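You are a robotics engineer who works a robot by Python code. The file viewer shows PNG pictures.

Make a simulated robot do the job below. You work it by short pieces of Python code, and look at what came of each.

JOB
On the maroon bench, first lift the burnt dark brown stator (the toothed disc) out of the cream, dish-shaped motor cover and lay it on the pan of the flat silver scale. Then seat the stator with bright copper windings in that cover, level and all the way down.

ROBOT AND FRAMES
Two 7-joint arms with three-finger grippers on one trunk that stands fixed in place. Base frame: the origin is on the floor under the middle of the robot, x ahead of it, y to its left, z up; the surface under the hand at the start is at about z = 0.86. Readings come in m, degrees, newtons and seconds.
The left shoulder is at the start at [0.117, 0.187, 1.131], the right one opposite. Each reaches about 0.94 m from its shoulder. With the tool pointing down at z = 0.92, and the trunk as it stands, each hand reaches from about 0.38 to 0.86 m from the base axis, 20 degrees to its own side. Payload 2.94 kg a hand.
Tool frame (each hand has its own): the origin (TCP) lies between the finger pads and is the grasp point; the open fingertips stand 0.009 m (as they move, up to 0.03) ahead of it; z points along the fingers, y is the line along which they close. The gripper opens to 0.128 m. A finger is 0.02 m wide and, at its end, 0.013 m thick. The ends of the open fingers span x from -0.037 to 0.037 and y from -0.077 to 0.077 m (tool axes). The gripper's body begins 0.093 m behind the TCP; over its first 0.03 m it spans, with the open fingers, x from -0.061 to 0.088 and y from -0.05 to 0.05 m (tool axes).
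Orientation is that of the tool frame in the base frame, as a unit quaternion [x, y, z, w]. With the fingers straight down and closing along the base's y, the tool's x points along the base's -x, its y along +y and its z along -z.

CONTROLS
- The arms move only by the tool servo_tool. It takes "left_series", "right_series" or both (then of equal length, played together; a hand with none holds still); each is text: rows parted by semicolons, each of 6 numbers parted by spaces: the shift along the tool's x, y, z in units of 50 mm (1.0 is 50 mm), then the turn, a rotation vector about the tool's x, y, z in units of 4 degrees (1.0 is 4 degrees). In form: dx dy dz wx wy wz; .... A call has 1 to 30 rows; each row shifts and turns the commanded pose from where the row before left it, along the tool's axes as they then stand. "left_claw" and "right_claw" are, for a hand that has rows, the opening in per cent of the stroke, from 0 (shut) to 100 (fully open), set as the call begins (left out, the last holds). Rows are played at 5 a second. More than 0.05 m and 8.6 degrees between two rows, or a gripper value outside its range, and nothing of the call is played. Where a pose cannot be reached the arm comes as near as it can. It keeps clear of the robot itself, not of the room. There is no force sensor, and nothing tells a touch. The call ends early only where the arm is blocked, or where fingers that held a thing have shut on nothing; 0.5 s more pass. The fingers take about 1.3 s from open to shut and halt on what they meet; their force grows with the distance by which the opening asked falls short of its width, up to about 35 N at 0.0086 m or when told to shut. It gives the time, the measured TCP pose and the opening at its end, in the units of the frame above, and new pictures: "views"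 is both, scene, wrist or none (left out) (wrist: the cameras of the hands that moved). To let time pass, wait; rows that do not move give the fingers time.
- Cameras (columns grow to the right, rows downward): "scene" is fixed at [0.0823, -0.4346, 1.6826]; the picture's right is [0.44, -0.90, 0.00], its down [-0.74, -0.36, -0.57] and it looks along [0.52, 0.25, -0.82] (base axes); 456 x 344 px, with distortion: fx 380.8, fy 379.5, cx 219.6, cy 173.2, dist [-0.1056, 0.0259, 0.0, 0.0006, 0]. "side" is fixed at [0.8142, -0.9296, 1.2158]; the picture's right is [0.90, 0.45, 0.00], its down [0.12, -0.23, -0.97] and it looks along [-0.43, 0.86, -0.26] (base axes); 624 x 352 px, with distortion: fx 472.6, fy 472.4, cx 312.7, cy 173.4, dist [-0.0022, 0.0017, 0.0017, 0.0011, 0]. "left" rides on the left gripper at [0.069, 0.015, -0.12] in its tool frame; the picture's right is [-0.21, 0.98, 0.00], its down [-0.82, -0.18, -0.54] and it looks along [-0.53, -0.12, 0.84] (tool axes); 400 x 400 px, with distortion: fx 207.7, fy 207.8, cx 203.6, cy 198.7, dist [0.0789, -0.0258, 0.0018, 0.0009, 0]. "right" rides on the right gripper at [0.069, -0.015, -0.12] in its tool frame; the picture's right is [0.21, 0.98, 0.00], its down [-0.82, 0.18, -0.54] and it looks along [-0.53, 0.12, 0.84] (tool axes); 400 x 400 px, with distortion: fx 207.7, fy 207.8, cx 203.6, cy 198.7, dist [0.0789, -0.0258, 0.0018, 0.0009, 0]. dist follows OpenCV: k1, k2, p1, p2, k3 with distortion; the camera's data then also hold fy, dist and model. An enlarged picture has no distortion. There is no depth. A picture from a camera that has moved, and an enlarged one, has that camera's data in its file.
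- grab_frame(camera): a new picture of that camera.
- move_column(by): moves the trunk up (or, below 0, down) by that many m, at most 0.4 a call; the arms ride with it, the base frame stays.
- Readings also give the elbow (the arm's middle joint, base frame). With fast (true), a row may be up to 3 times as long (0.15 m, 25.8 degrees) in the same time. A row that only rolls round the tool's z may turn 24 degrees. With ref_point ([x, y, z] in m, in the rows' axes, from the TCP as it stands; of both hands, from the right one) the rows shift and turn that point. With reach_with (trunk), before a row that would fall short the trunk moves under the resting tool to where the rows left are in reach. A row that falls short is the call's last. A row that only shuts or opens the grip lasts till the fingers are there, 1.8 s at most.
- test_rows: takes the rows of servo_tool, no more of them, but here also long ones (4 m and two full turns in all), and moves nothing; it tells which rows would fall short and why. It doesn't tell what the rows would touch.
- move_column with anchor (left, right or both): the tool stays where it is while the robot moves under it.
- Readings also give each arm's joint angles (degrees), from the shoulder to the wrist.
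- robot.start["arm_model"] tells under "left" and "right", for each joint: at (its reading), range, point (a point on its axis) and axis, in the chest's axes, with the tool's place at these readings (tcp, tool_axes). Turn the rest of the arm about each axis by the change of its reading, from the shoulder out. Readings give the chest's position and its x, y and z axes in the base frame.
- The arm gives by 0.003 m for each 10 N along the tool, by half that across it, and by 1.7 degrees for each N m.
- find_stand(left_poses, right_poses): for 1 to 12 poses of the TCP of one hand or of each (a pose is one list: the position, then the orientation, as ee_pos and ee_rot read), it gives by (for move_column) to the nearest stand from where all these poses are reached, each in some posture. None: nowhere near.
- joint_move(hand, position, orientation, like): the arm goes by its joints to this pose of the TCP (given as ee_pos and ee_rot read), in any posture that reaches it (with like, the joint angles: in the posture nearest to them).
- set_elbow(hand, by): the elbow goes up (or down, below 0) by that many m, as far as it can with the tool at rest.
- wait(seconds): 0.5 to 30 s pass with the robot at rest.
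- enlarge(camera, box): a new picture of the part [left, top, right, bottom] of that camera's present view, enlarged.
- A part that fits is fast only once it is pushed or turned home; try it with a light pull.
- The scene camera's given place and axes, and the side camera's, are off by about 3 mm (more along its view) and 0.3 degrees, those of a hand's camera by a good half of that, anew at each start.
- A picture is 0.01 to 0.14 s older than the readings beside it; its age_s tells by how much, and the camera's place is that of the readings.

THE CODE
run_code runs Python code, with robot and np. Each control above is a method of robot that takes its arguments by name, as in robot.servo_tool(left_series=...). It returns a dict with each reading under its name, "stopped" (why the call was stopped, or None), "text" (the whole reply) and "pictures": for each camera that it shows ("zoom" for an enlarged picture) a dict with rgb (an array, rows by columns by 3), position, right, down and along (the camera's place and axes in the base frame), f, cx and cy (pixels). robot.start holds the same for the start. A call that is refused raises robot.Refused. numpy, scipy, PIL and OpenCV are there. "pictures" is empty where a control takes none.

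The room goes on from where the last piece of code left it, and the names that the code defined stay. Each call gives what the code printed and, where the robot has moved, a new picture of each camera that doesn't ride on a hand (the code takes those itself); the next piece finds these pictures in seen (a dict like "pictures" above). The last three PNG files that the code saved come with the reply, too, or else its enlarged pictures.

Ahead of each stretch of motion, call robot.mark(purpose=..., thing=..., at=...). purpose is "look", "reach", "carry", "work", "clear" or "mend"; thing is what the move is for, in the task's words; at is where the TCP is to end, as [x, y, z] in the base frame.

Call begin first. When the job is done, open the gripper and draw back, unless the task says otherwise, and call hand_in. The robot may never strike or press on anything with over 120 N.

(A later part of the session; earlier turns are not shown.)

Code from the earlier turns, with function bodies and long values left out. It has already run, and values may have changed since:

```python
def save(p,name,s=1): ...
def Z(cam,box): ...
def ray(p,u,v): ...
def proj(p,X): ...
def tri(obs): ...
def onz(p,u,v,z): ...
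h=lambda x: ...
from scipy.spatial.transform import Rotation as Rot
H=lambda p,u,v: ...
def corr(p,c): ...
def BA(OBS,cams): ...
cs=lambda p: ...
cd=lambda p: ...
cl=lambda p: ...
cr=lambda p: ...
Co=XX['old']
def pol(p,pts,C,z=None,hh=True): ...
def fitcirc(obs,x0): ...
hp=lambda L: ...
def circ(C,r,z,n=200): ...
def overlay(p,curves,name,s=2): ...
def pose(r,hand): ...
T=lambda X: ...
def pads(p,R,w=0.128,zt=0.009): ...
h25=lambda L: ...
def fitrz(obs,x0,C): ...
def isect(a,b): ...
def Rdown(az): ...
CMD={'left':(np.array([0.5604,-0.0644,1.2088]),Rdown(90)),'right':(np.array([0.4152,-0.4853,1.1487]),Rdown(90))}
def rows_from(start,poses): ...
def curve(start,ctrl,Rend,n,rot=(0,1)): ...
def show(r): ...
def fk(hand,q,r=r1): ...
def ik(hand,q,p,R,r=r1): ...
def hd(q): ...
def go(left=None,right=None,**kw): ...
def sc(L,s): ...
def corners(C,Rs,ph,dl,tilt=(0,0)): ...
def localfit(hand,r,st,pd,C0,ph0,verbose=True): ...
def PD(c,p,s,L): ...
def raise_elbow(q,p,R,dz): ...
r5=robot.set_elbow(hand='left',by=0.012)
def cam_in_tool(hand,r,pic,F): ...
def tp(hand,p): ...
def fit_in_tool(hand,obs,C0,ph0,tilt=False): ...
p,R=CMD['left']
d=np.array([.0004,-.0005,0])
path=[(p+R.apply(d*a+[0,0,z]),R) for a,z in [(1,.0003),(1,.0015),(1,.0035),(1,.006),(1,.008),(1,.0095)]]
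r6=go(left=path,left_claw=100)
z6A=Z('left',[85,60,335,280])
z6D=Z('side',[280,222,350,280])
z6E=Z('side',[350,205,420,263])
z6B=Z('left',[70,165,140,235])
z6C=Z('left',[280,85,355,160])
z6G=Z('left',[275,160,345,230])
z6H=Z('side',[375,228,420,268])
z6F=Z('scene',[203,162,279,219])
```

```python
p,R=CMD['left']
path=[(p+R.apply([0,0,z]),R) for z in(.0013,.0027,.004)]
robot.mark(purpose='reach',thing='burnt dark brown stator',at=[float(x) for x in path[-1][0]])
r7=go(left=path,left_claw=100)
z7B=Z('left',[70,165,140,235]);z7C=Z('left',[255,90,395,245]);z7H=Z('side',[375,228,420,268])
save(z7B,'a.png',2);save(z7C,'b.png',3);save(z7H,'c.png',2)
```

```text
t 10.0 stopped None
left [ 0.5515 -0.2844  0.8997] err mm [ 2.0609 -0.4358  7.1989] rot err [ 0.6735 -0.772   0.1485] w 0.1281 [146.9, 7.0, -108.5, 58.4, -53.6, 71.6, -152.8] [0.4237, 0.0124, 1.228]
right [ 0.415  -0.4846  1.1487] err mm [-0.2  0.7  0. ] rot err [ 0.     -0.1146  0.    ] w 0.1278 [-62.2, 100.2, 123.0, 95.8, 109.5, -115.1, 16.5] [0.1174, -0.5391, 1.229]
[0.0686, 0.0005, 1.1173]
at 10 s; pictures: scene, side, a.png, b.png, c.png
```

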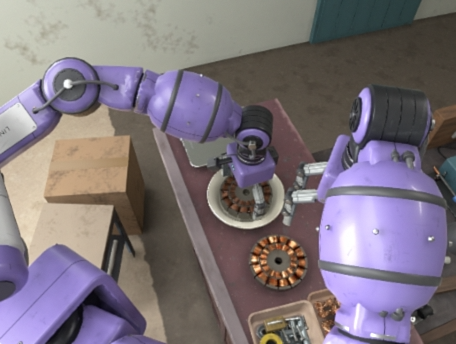

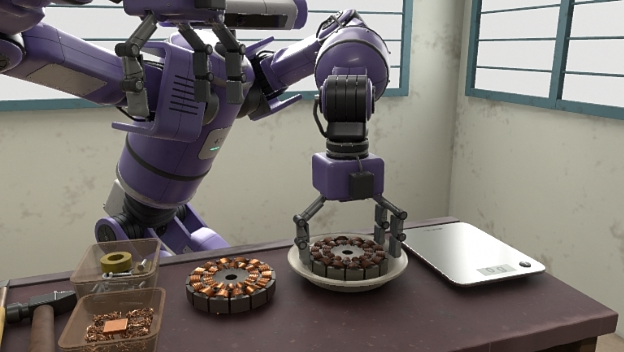

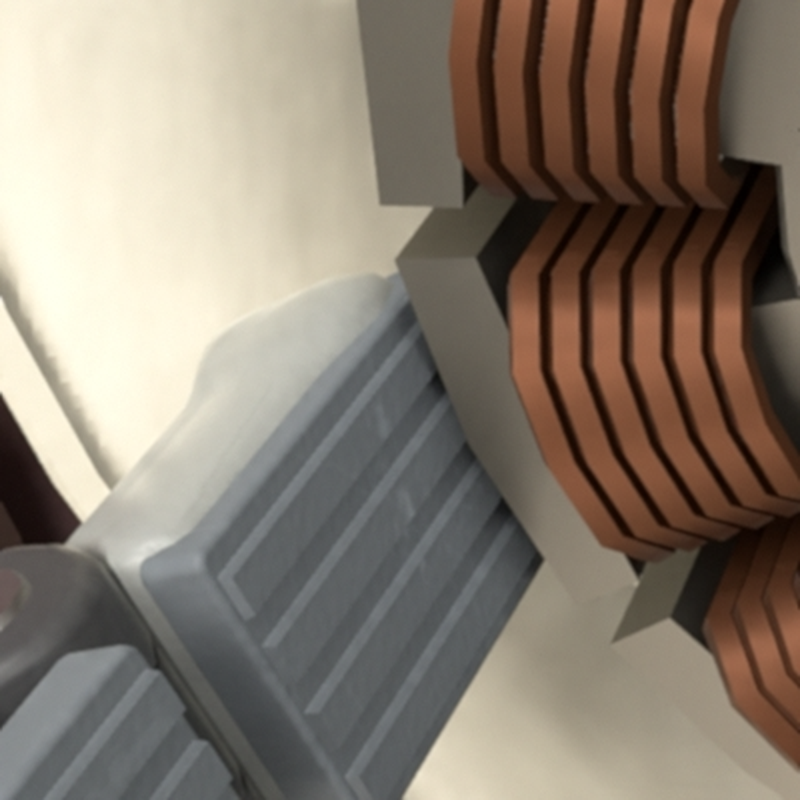

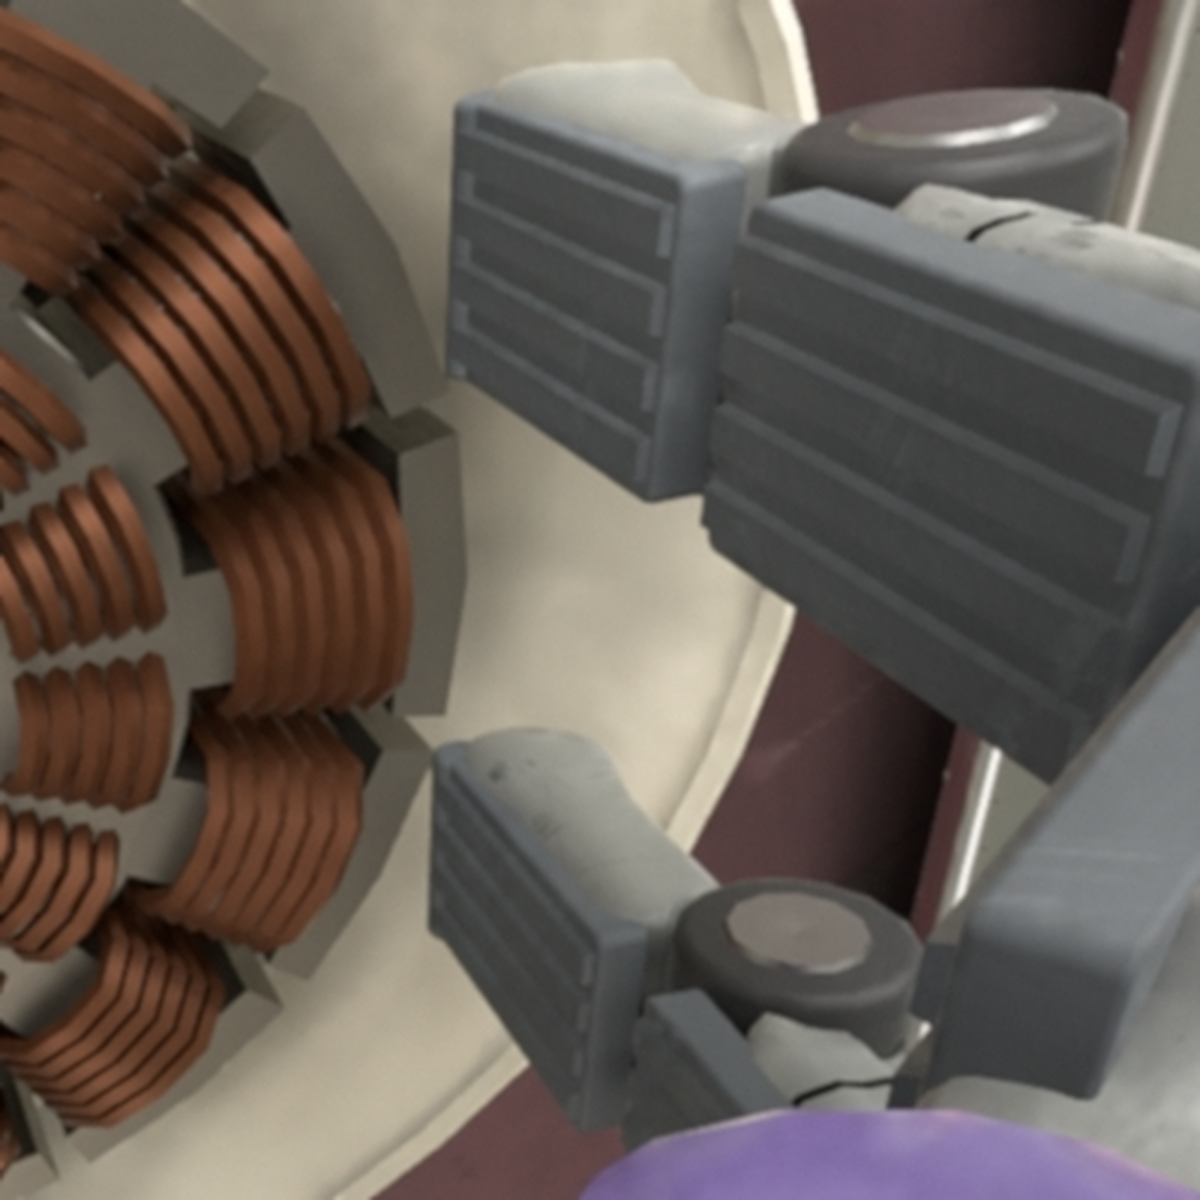

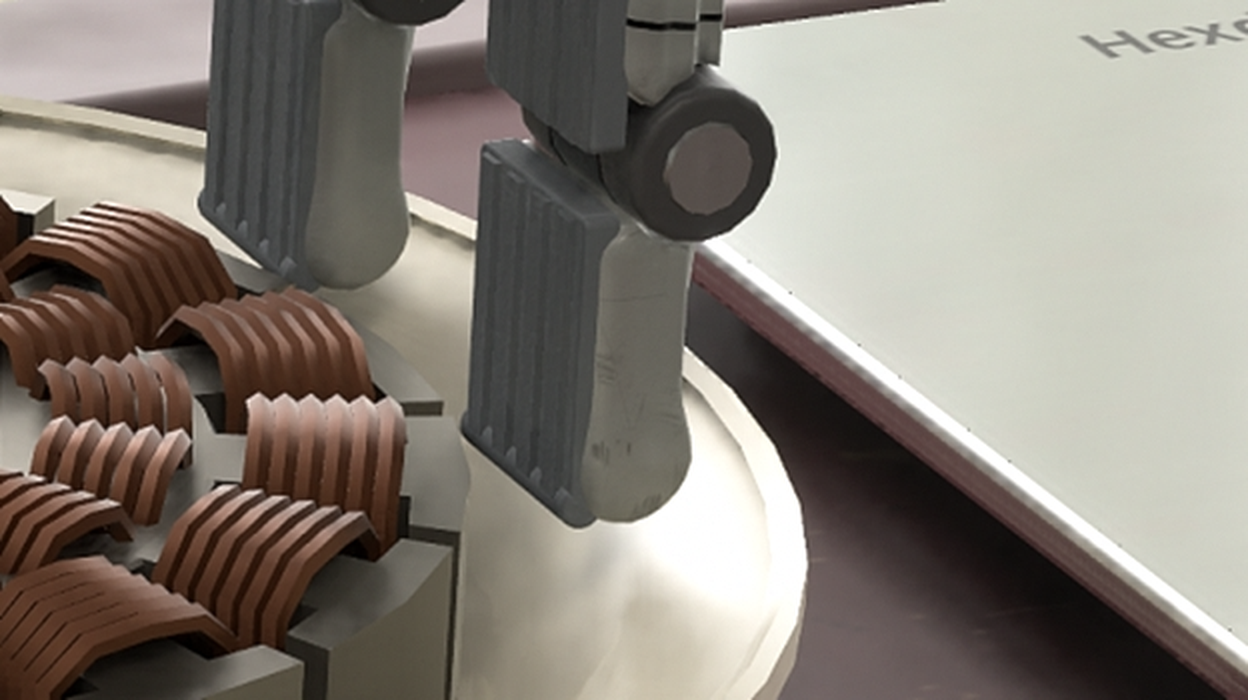

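```python
x7=fit_in_tool('left',[(z7B,sc([(379,204),(396,259),(580,606),(612,642)],2)),(z7C,sc([(270,74),(305,106),(449,390),(457,433),(445,714),(432,754),(308,977),(282,1005)],3))],[0,0.001,.005],0,True)
p,R=CMD['left']
path=[(p+R.apply([0,.0022*a,0]),R*Rot.from_rotvec([np.radians(.6*a),0,0])) for a in(.35,.7,1)]
robot.mark(purpose='reach',thing='burnt dark brown stator',at=[float(x) for x in path[-1][0]])
r8=go(left=path,left_claw=100)
z8B=Z('left',[70,165,140,235]);z8C=Z('left',[255,90,395,245]);z8H=Z('side',[375,228,420,268])
save(z8B,'a.png',2);save(z8C,'b.png',3);save(z8H,'c.png',2)
```

```text
stator in tool mm [0.406  1.0741 4.3406] ph 0.5006366594463714 tilt [2.1265 0.163 ] rms 0.525789870561498
t 10.7 stopped None
left [ 0.551  -0.2834  0.8952] err mm [ 0.0144 -1.0005  2.7005] rot err [ 0.6576 -0.7644 -0.001 ] w 0.1281 [146.4, 7.4, -108.5, 58.8, -53.7, 71.0, -152.9] [0.4258, 0.0117, 1.2283]
right [ 0.415  -0.485   1.1487] err mm [-0.2  0.3  0. ] rot err [ 0.     -0.1146  0.    ] w 0.1278 [-62.2, 100.2, 123.1, 95.8, 109.5, -115.1, 16.5] [0.1174, -0.5391, 1.229]
[0.0687, 0.0001, 1.1172]
at 11 s; pictures: scene, side, a.png, b.png, c.png
```

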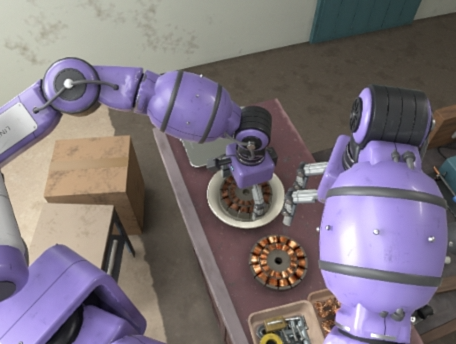

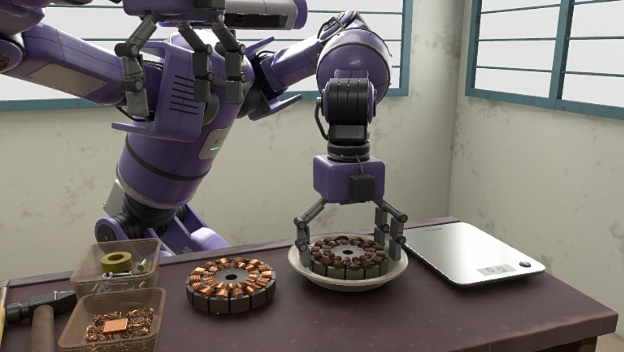

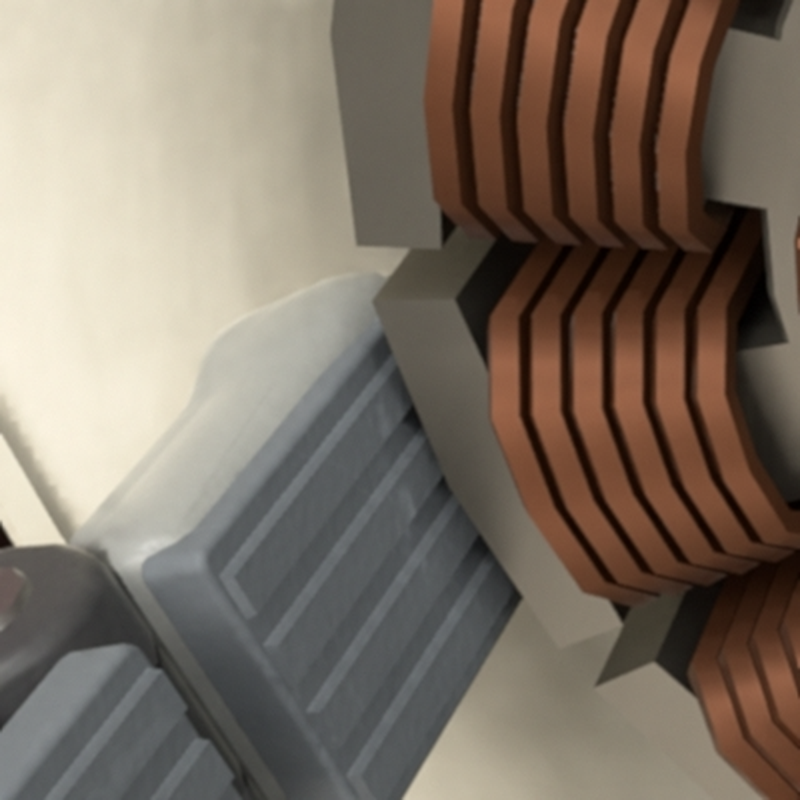

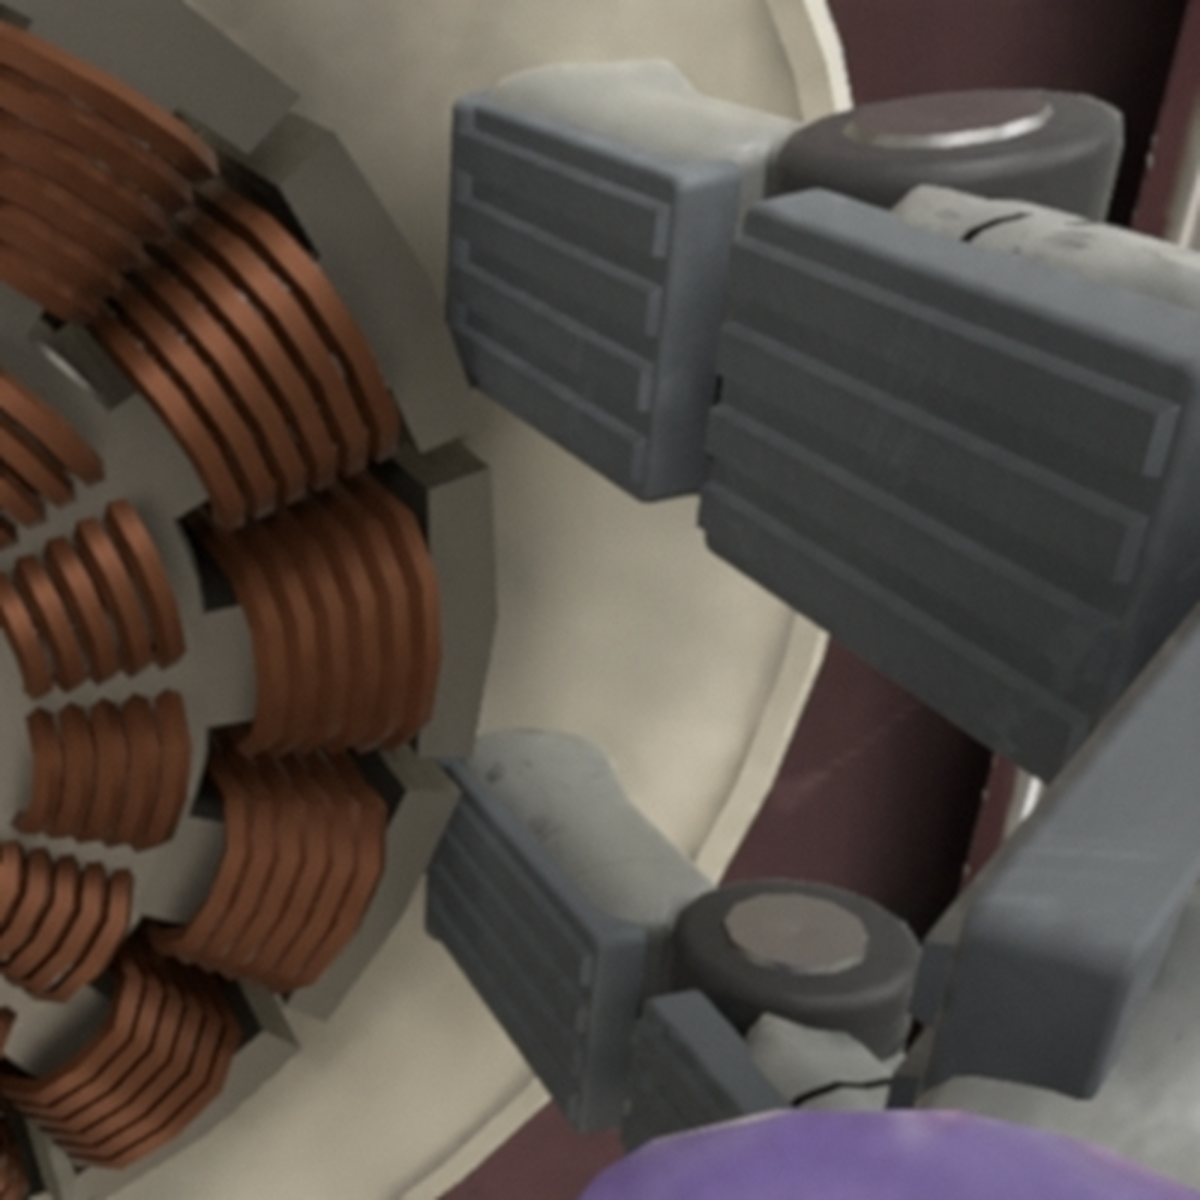

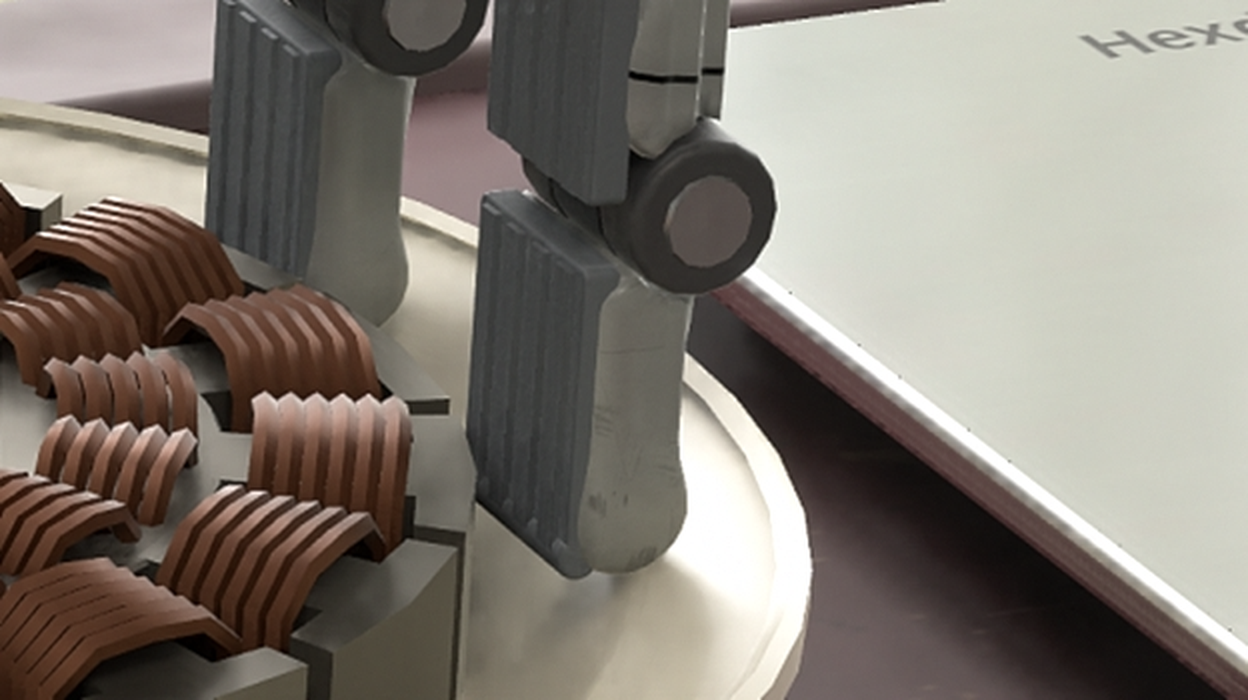

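```python
x8=fit_in_tool('left',[(z8B,sc([(356,245),(374,301),(563,650),(595,686)],2)),(z8C,sc([(299,97),(335,131),(487,466),(472,752),(458,791),(326,1019),(298,1046)],3))],[0,0.001,.001],0,True)
p,R=CMD['left'];R=R*Rot.from_rotvec([np.radians(-.6),0,0])
g=p+R.apply([0,-.0007,-.0032])
robot.mark(purpose='reach',thing='burnt dark brown stator',at=[float(x) for x in g])
r9=go(left=[(g,R)]*4,left_claw=0)
z9B=Z('left',[70,165,140,235]);z9C=Z('left',[255,90,395,245]);z9H=Z('side',[280,200,420,295])
save(z9B,'a.png',2);save(z9C,'b.png',3);save(z9H,'c.png',2)
```

```text
stator in tool mm [-0.2259  1.1806 -0.3816] ph 0.6758613362663644 tilt [1.4366 0.3422] rms 0.483167009287023
t 11.5 stopped None
left [ 0.5506 -0.2833  0.8955] err mm [ 0.1006 -0.4002 -0.2   ] rot err [ 0.8234 -0.7099  0.2545] w 0.1276 [146.6, 6.9, -108.6, 58.4, -53.8, 71.4, -152.7] [0.4235, 0.0117, 1.2263]
right [ 0.4154 -0.4851  1.1486] err mm [ 0.2  0.2 -0.1] rot err [0. 0. 0.] w 0.1278 [-62.2, 100.2, 123.1, 95.8, 109.5, -115.2, 16.5] [0.1174, -0.5391, 1.229]
[0.0689, -0.0001, 1.1172]
at 12 s; pictures: scene, side, a.png, b.png, c.png
```

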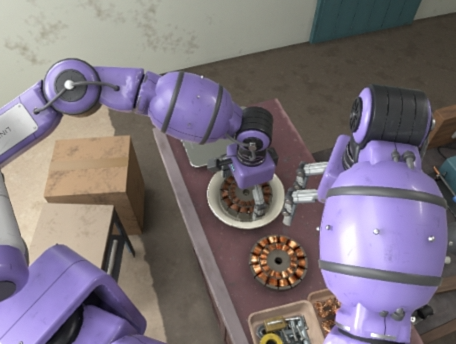

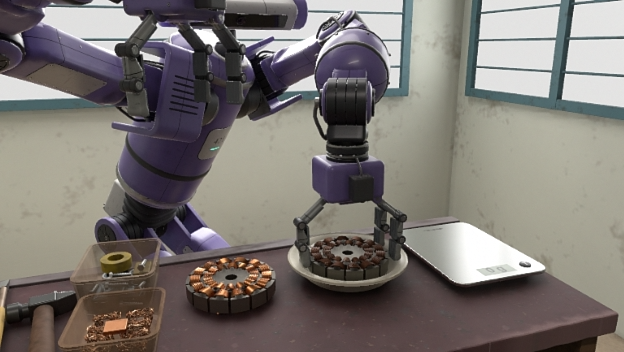

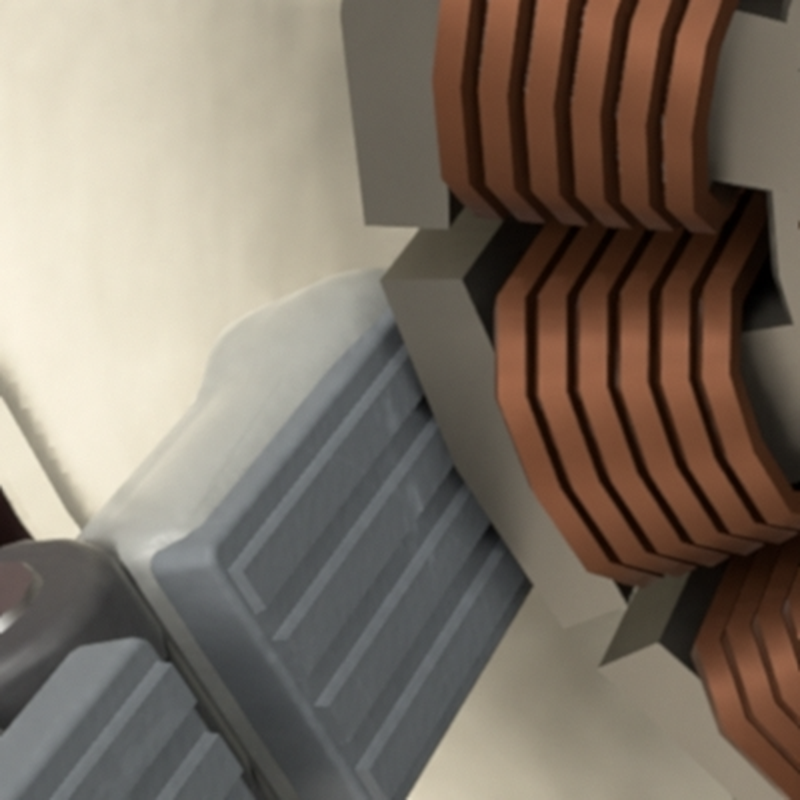

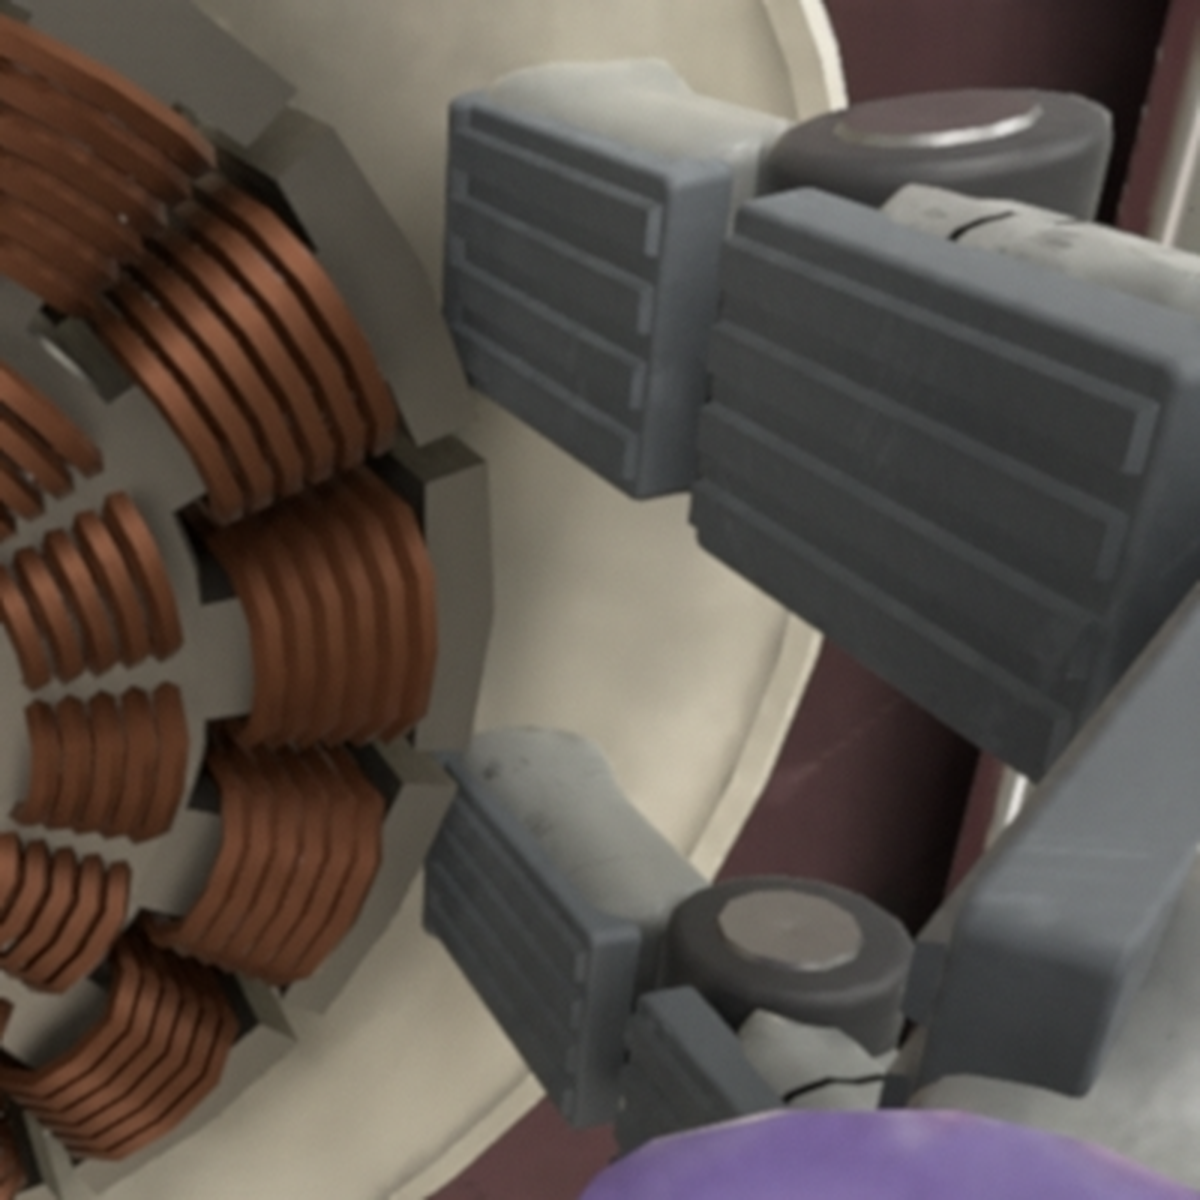

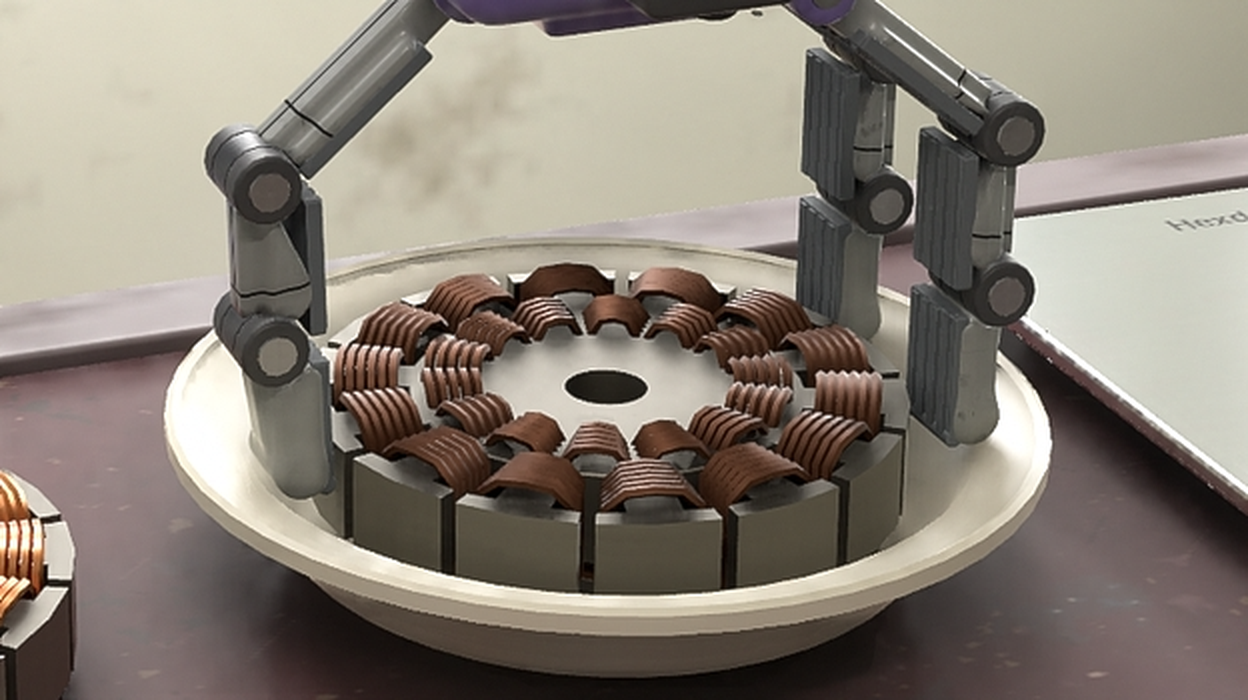

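```python
p,R=CMD['left'];G_old=p.copy()
path=curve(CMD['left'],[p+[0,0,.042]],R,7)
print(robot.test_rows(left_series=rows_from(CMD['left'],path))['text'])
robot.mark(purpose='carry',thing='burnt dark brown stator',at=[.699,-.134,.905])
r10=go(left=path,left_claw=0)
z10B=Z('left',[70,165,140,235]);z10C=Z('left',[255,90,395,245]);z10H=Z('side',[280,195,420,300])
save(z10B,'a.png',2);save(z10C,'b.png',3);save(z10H,'c.png',2)
```

```text
every row is in reach
t 13.2 stopped None
left [ 0.552  -0.284   0.9369] err mm [ 1.5006 -1.1002 -0.8   ] rot err [-0.0625  0.1495  0.0001] w 0.1276 [148.8, 9.1, -105.8, 58.4, -52.7, 74.8, -153.7] [0.425, 0.0209, 1.244]
right [ 0.4149 -0.4847  1.1482] err mm [-0.3  0.6 -0.5] rot err [0. 0. 0.] w 0.1278 [-62.1, 100.2, 123.1, 95.8, 109.5, -115.2, 16.5] [0.1174, -0.5391, 1.229]
[0.0705, -0.0007, 1.1176]
at 13 s; pictures: scene, side, a.png, b.png, c.png
```

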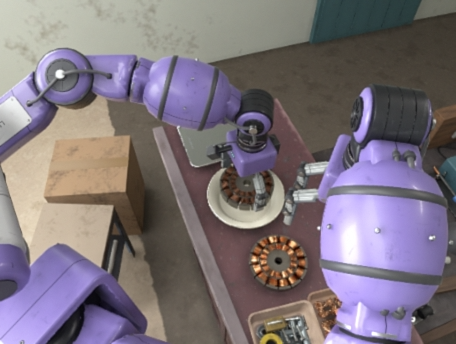

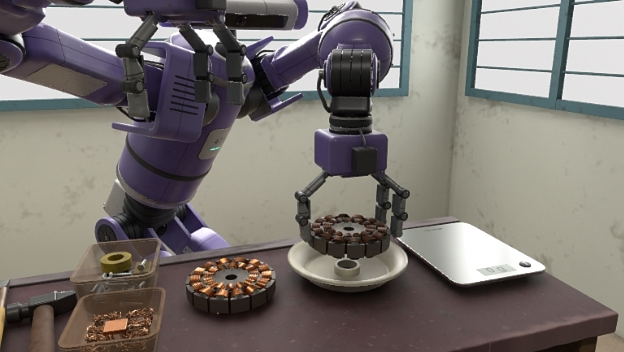

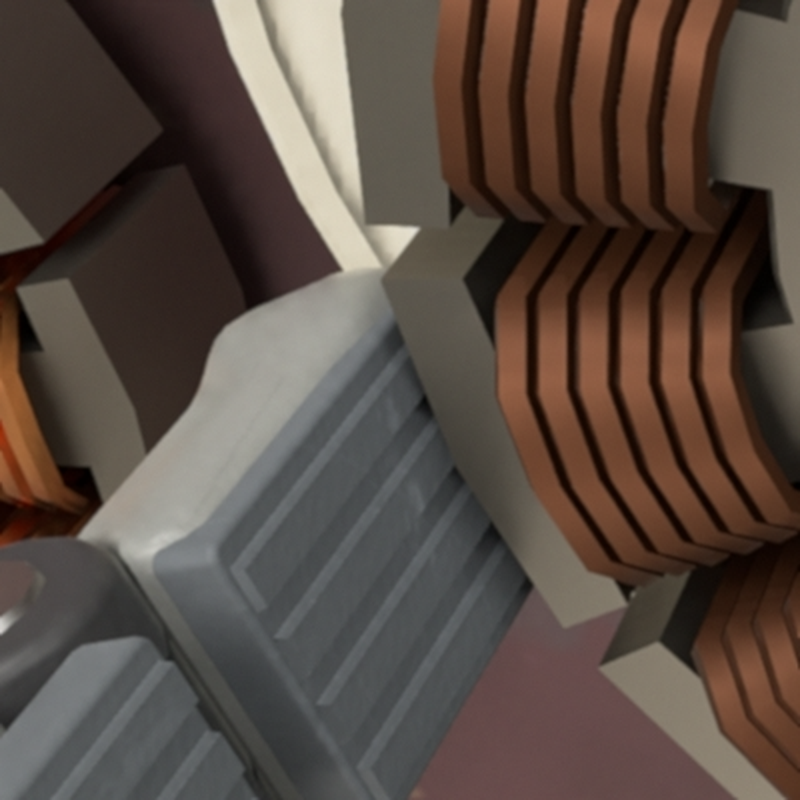

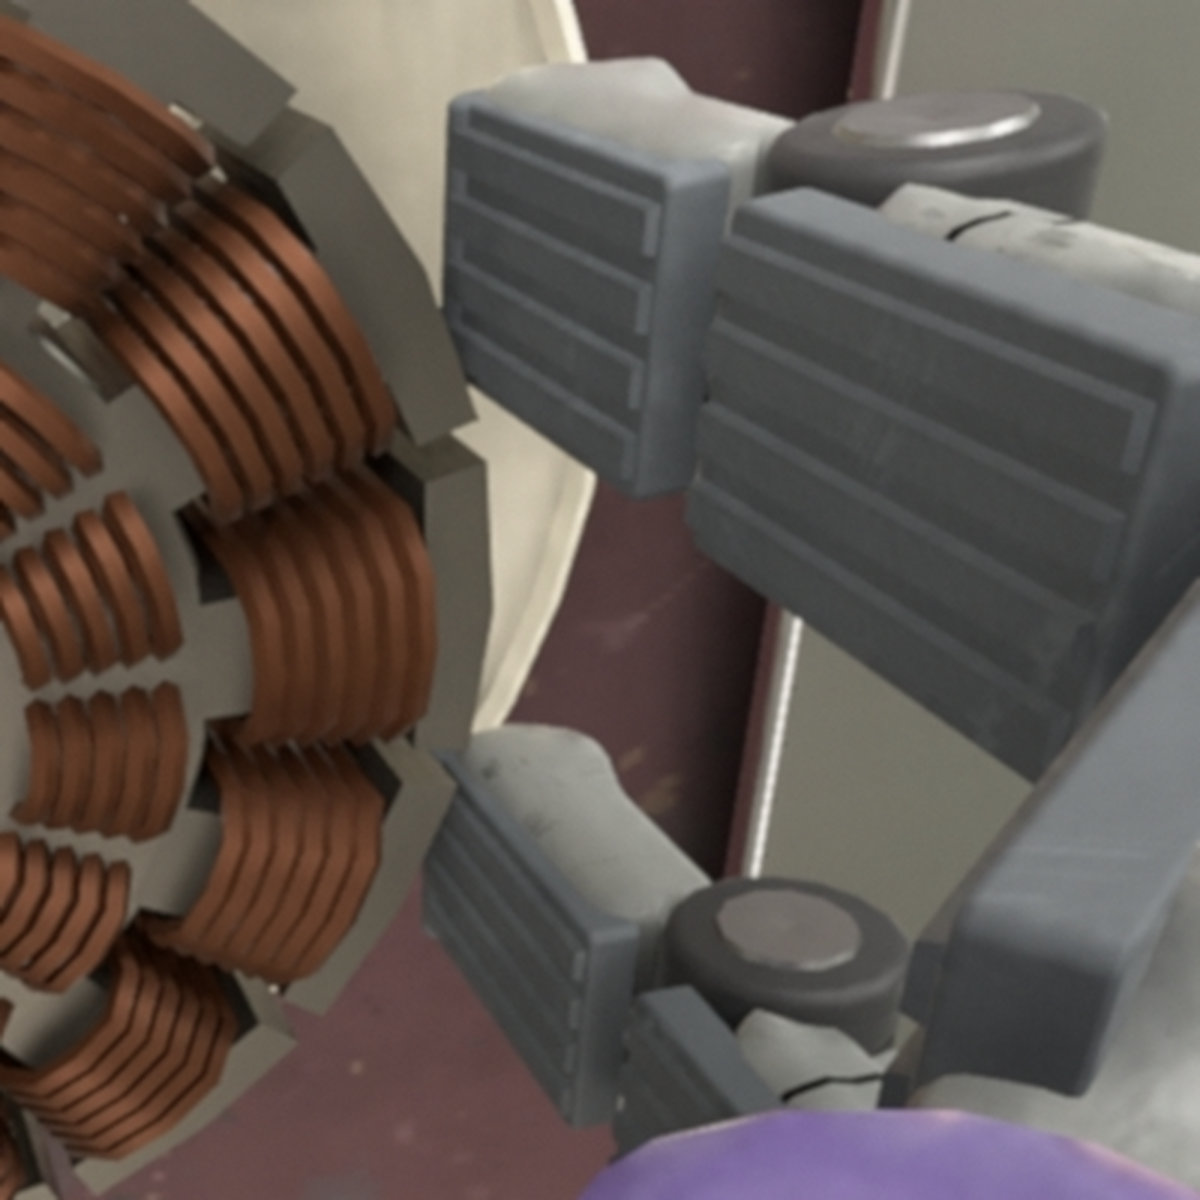

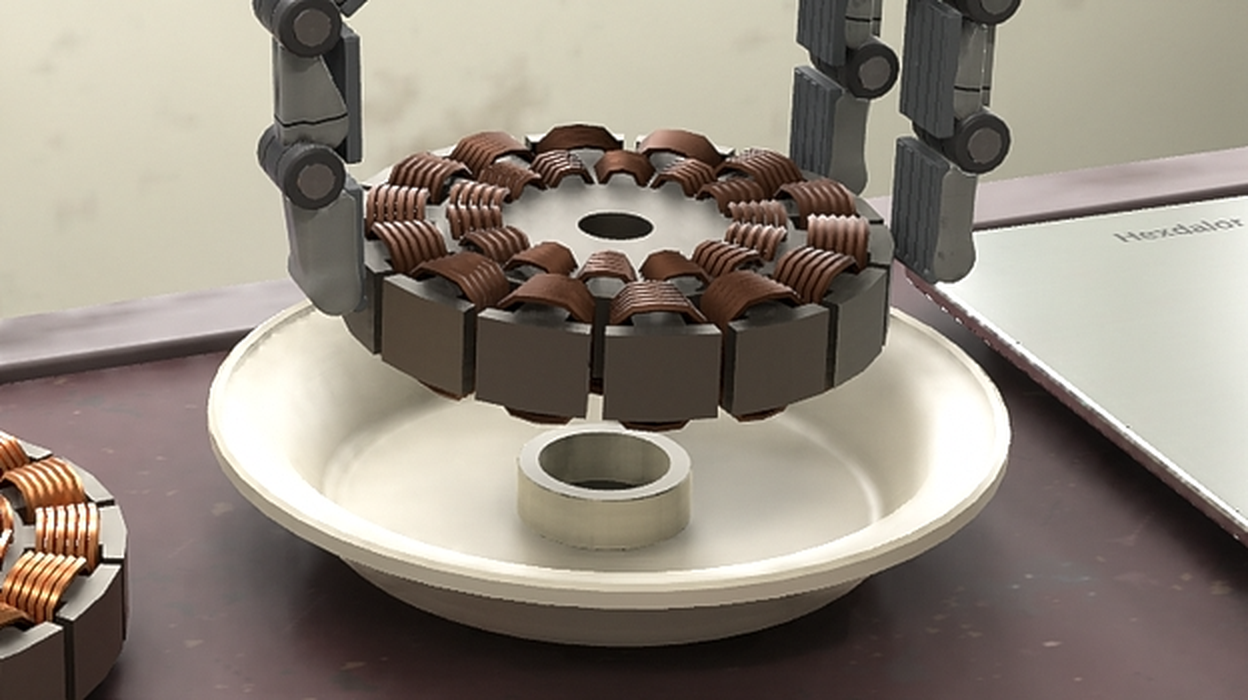

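```python
x10=fit_in_tool('left',[(z10B,sc([(366,224),(383,278),(568,627),(601,663)],2)),(z10C,sc([(296,92),(331,127),(475,419),(485,463),(468,746),(454,785),(323,1013),(295,1038)],3))],[0,0.001,.001],0,True)
p,R=CMD['left'];Rs=Rdown(75)*Rot.from_rotvec([np.radians(-.9),0,0])
Psc=np.array([.700,-.135,.9047])
path=curve(CMD['left'],[Psc+[-.03,-.03,.036],Psc+[0,0,.038],Psc+[0,0,.03],Psc],Rs,16,(0,.8))
for P,Q in path: print(P,round(float(np.hypot(*(P-Co)[:2])),3))
print(robot.test_rows(left_series=rows_from(CMD['left'],path))['text'])
robot.mark(purpose='carry',thing='burnt dark brown stator',at=[float(x) for x in Psc])
r11=go(left=path,left_claw=0,views='wrist')
save(r11['pictures']['left'],'a.png',2);z11=Z('side',[385,195,555,295]);save(z11,'b.png',2)
```

```text
stator in tool mm [0.0395 1.1426 0.8839] ph 0.7826218692703198 tilt [0.932  0.3484] rms 0.47371565974927704
[ 0.5524 -0.2811  0.9377] 0.004
[ 0.5576 -0.2758  0.9379] 0.011
[ 0.5659 -0.2678  0.9381] 0.022
[ 0.5765 -0.2573  0.9384] 0.037
[ 0.5891 -0.2448  0.9387] 0.055
[ 0.6031 -0.231   0.9391] 0.075
[ 0.6181 -0.2161  0.9394] 0.096
[ 0.6336 -0.2008  0.9397] 0.118
[ 0.6491 -0.1855  0.9398] 0.14
[ 0.6641 -0.1706  0.9395] 0.161
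[ 0.6781 -0.1567  0.9384] 0.18
[ 0.6905 -0.1445  0.9352] 0.198
[ 0.6984 -0.1366  0.926 ] 0.209
[ 0.6999 -0.1351  0.9147] 0.211
[ 0.7    -0.135   0.9073] 0.211
[ 0.7    -0.135   0.9047] 0.211
left hand would fall short: row 14 (row 14: the arm would meet the robot's body; short by 0.007 m and 0.0 degrees; another posture of the arm reaches the last pose; with reach_with the robot looks for a place from which the rows are in reach)
t 17.2 stopped None
left [ 0.696  -0.1356  0.9246] err mm [-4.  -0.6 19.9] rot err [ 0.2374 -0.1435 -0.0611] w 0.1276 [146.4, 17.6, -125.0, 48.6, -39.9, 73.1, -149.7] [0.4467, 0.0791, 1.2411]
right [ 0.4148 -0.4844  1.1483] err mm [-0.4  0.9 -0.4] rot err [0. 0. 0.] w 0.1278 [-62.1, 100.2, 123.1, 95.7, 109.5, -115.2, 16.5] [0.1174, -0.5391, 1.229]
[0.0705, -0.0004, 1.1175]
at 17 s; pictures: scene, side, a.png, b.png
```

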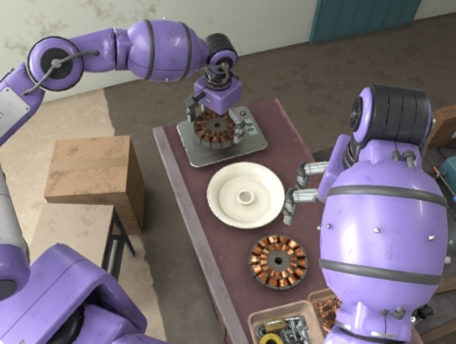

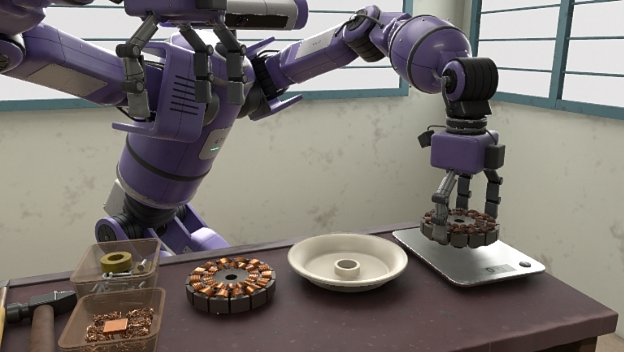

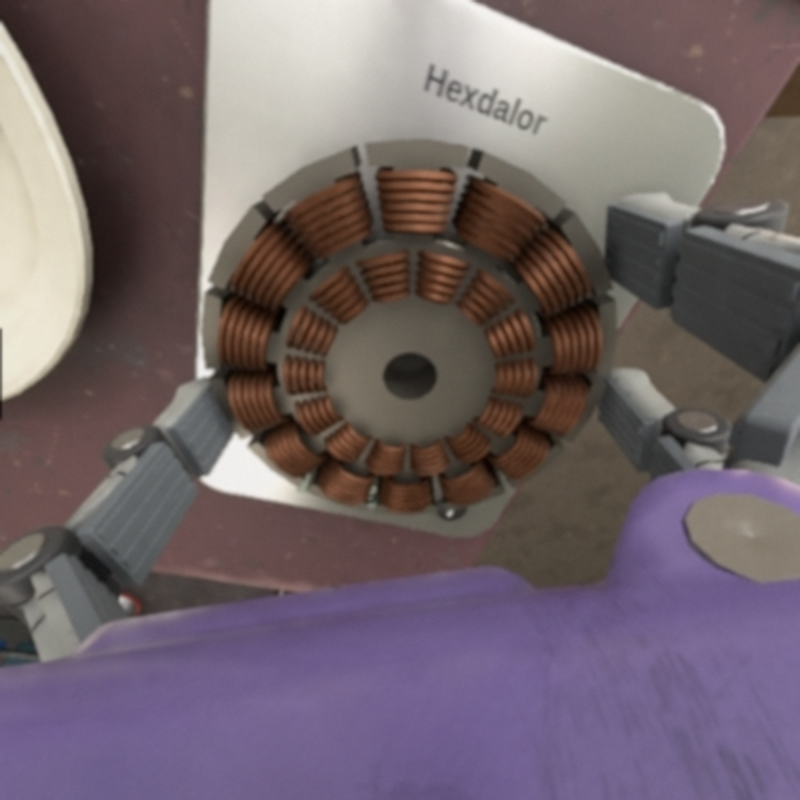

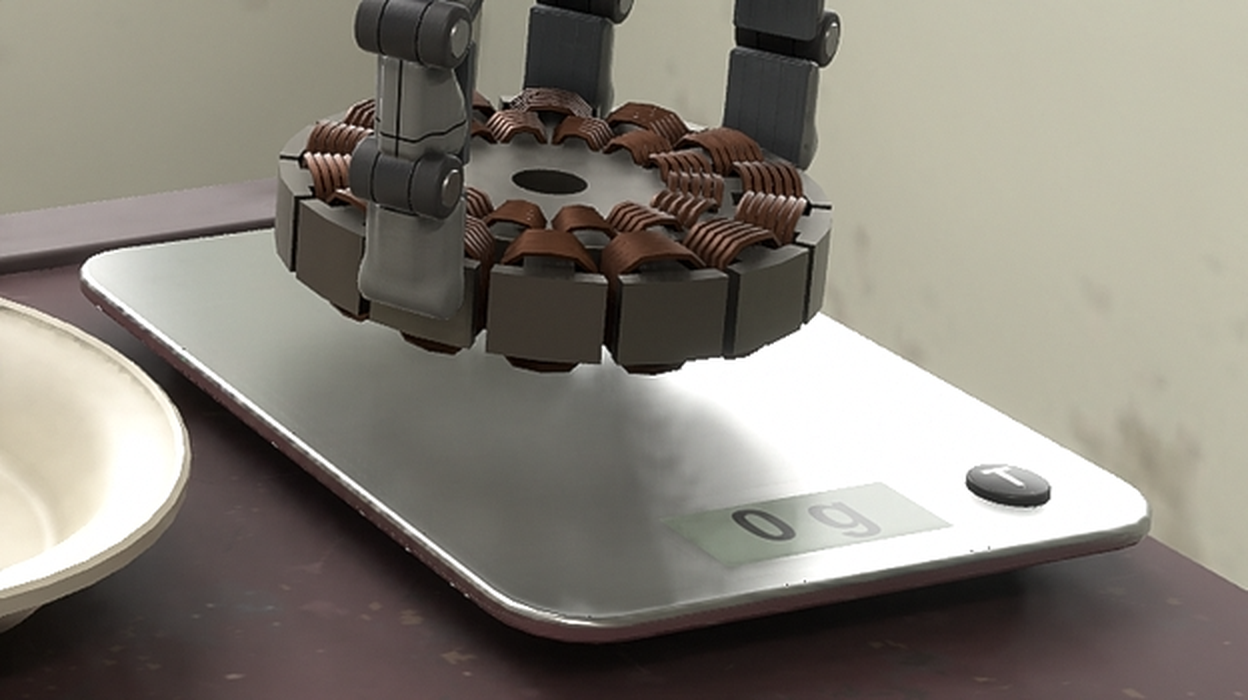

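```python
print(r11['text'])
CMD['left']=(pose(r11,'left')[0],Rs)
for n in(3,5,7):
    path=curve(CMD['left'],[np.array([.698,-.1345,.9045])],Rs,n)
    print(n,robot.test_rows(left_series=rows_from(CMD['left'],path))['text'])
zs_cov=Z('scene',[203,158,289,232]);zd_cov=Z('side',[282,222,414,298]);zr_cov=Z('right',[225,145,335,255])
save(zs_cov,'a.png',2);save(zd_cov,'b.png',2);save(zr_cov,'c.png',2)
```

```text
time_s: 17.2
left_ee_pos: [0.696, -0.1356, 0.9246]
left_ee_rot: [0.131, 0.991, 0.01, 0.002]
left_gripper_width: 0.1276
left_joint angles: [146.4, 17.6, -125.0, 48.6, -39.9, 73.1, -149.7]
left_elbow: [0.4467, 0.0791, 1.2411]
left hand out of reach, approached as far as the arm can: row 14 (row 14: the arm would meet the robot's body; short by 0.011 m and 0.0 degrees)
right_ee_pos: [0.4148, -0.4844, 1.1483]
right_ee_rot: [0.0, 1.0, 0.0, 0.0]
right_gripper_width: 0.1278
right_joint angles: [-62.1, 100.2, 123.1, 95.7, 109.5, -115.2, 16.5]
right_elbow: [0.1174, -0.5391, 1.229]
left joints allow a turn about the tool's z of: [0.0, -330.0]
trunk travel left (down, up): [-0.321, 0.226]
chest position: [0.0705, -0.0004, 1.1175]
chest axes: [[0.8333, 0.0001, -0.5528], [0.0, 1.0, 0.0001], [0.5528, -0.0001, 0.8333]]
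3 every row is in reach
5 every row is in reach
7 every row is in reach
at 17 s; pictures: scene, side, a.png, b.png, c.png
```

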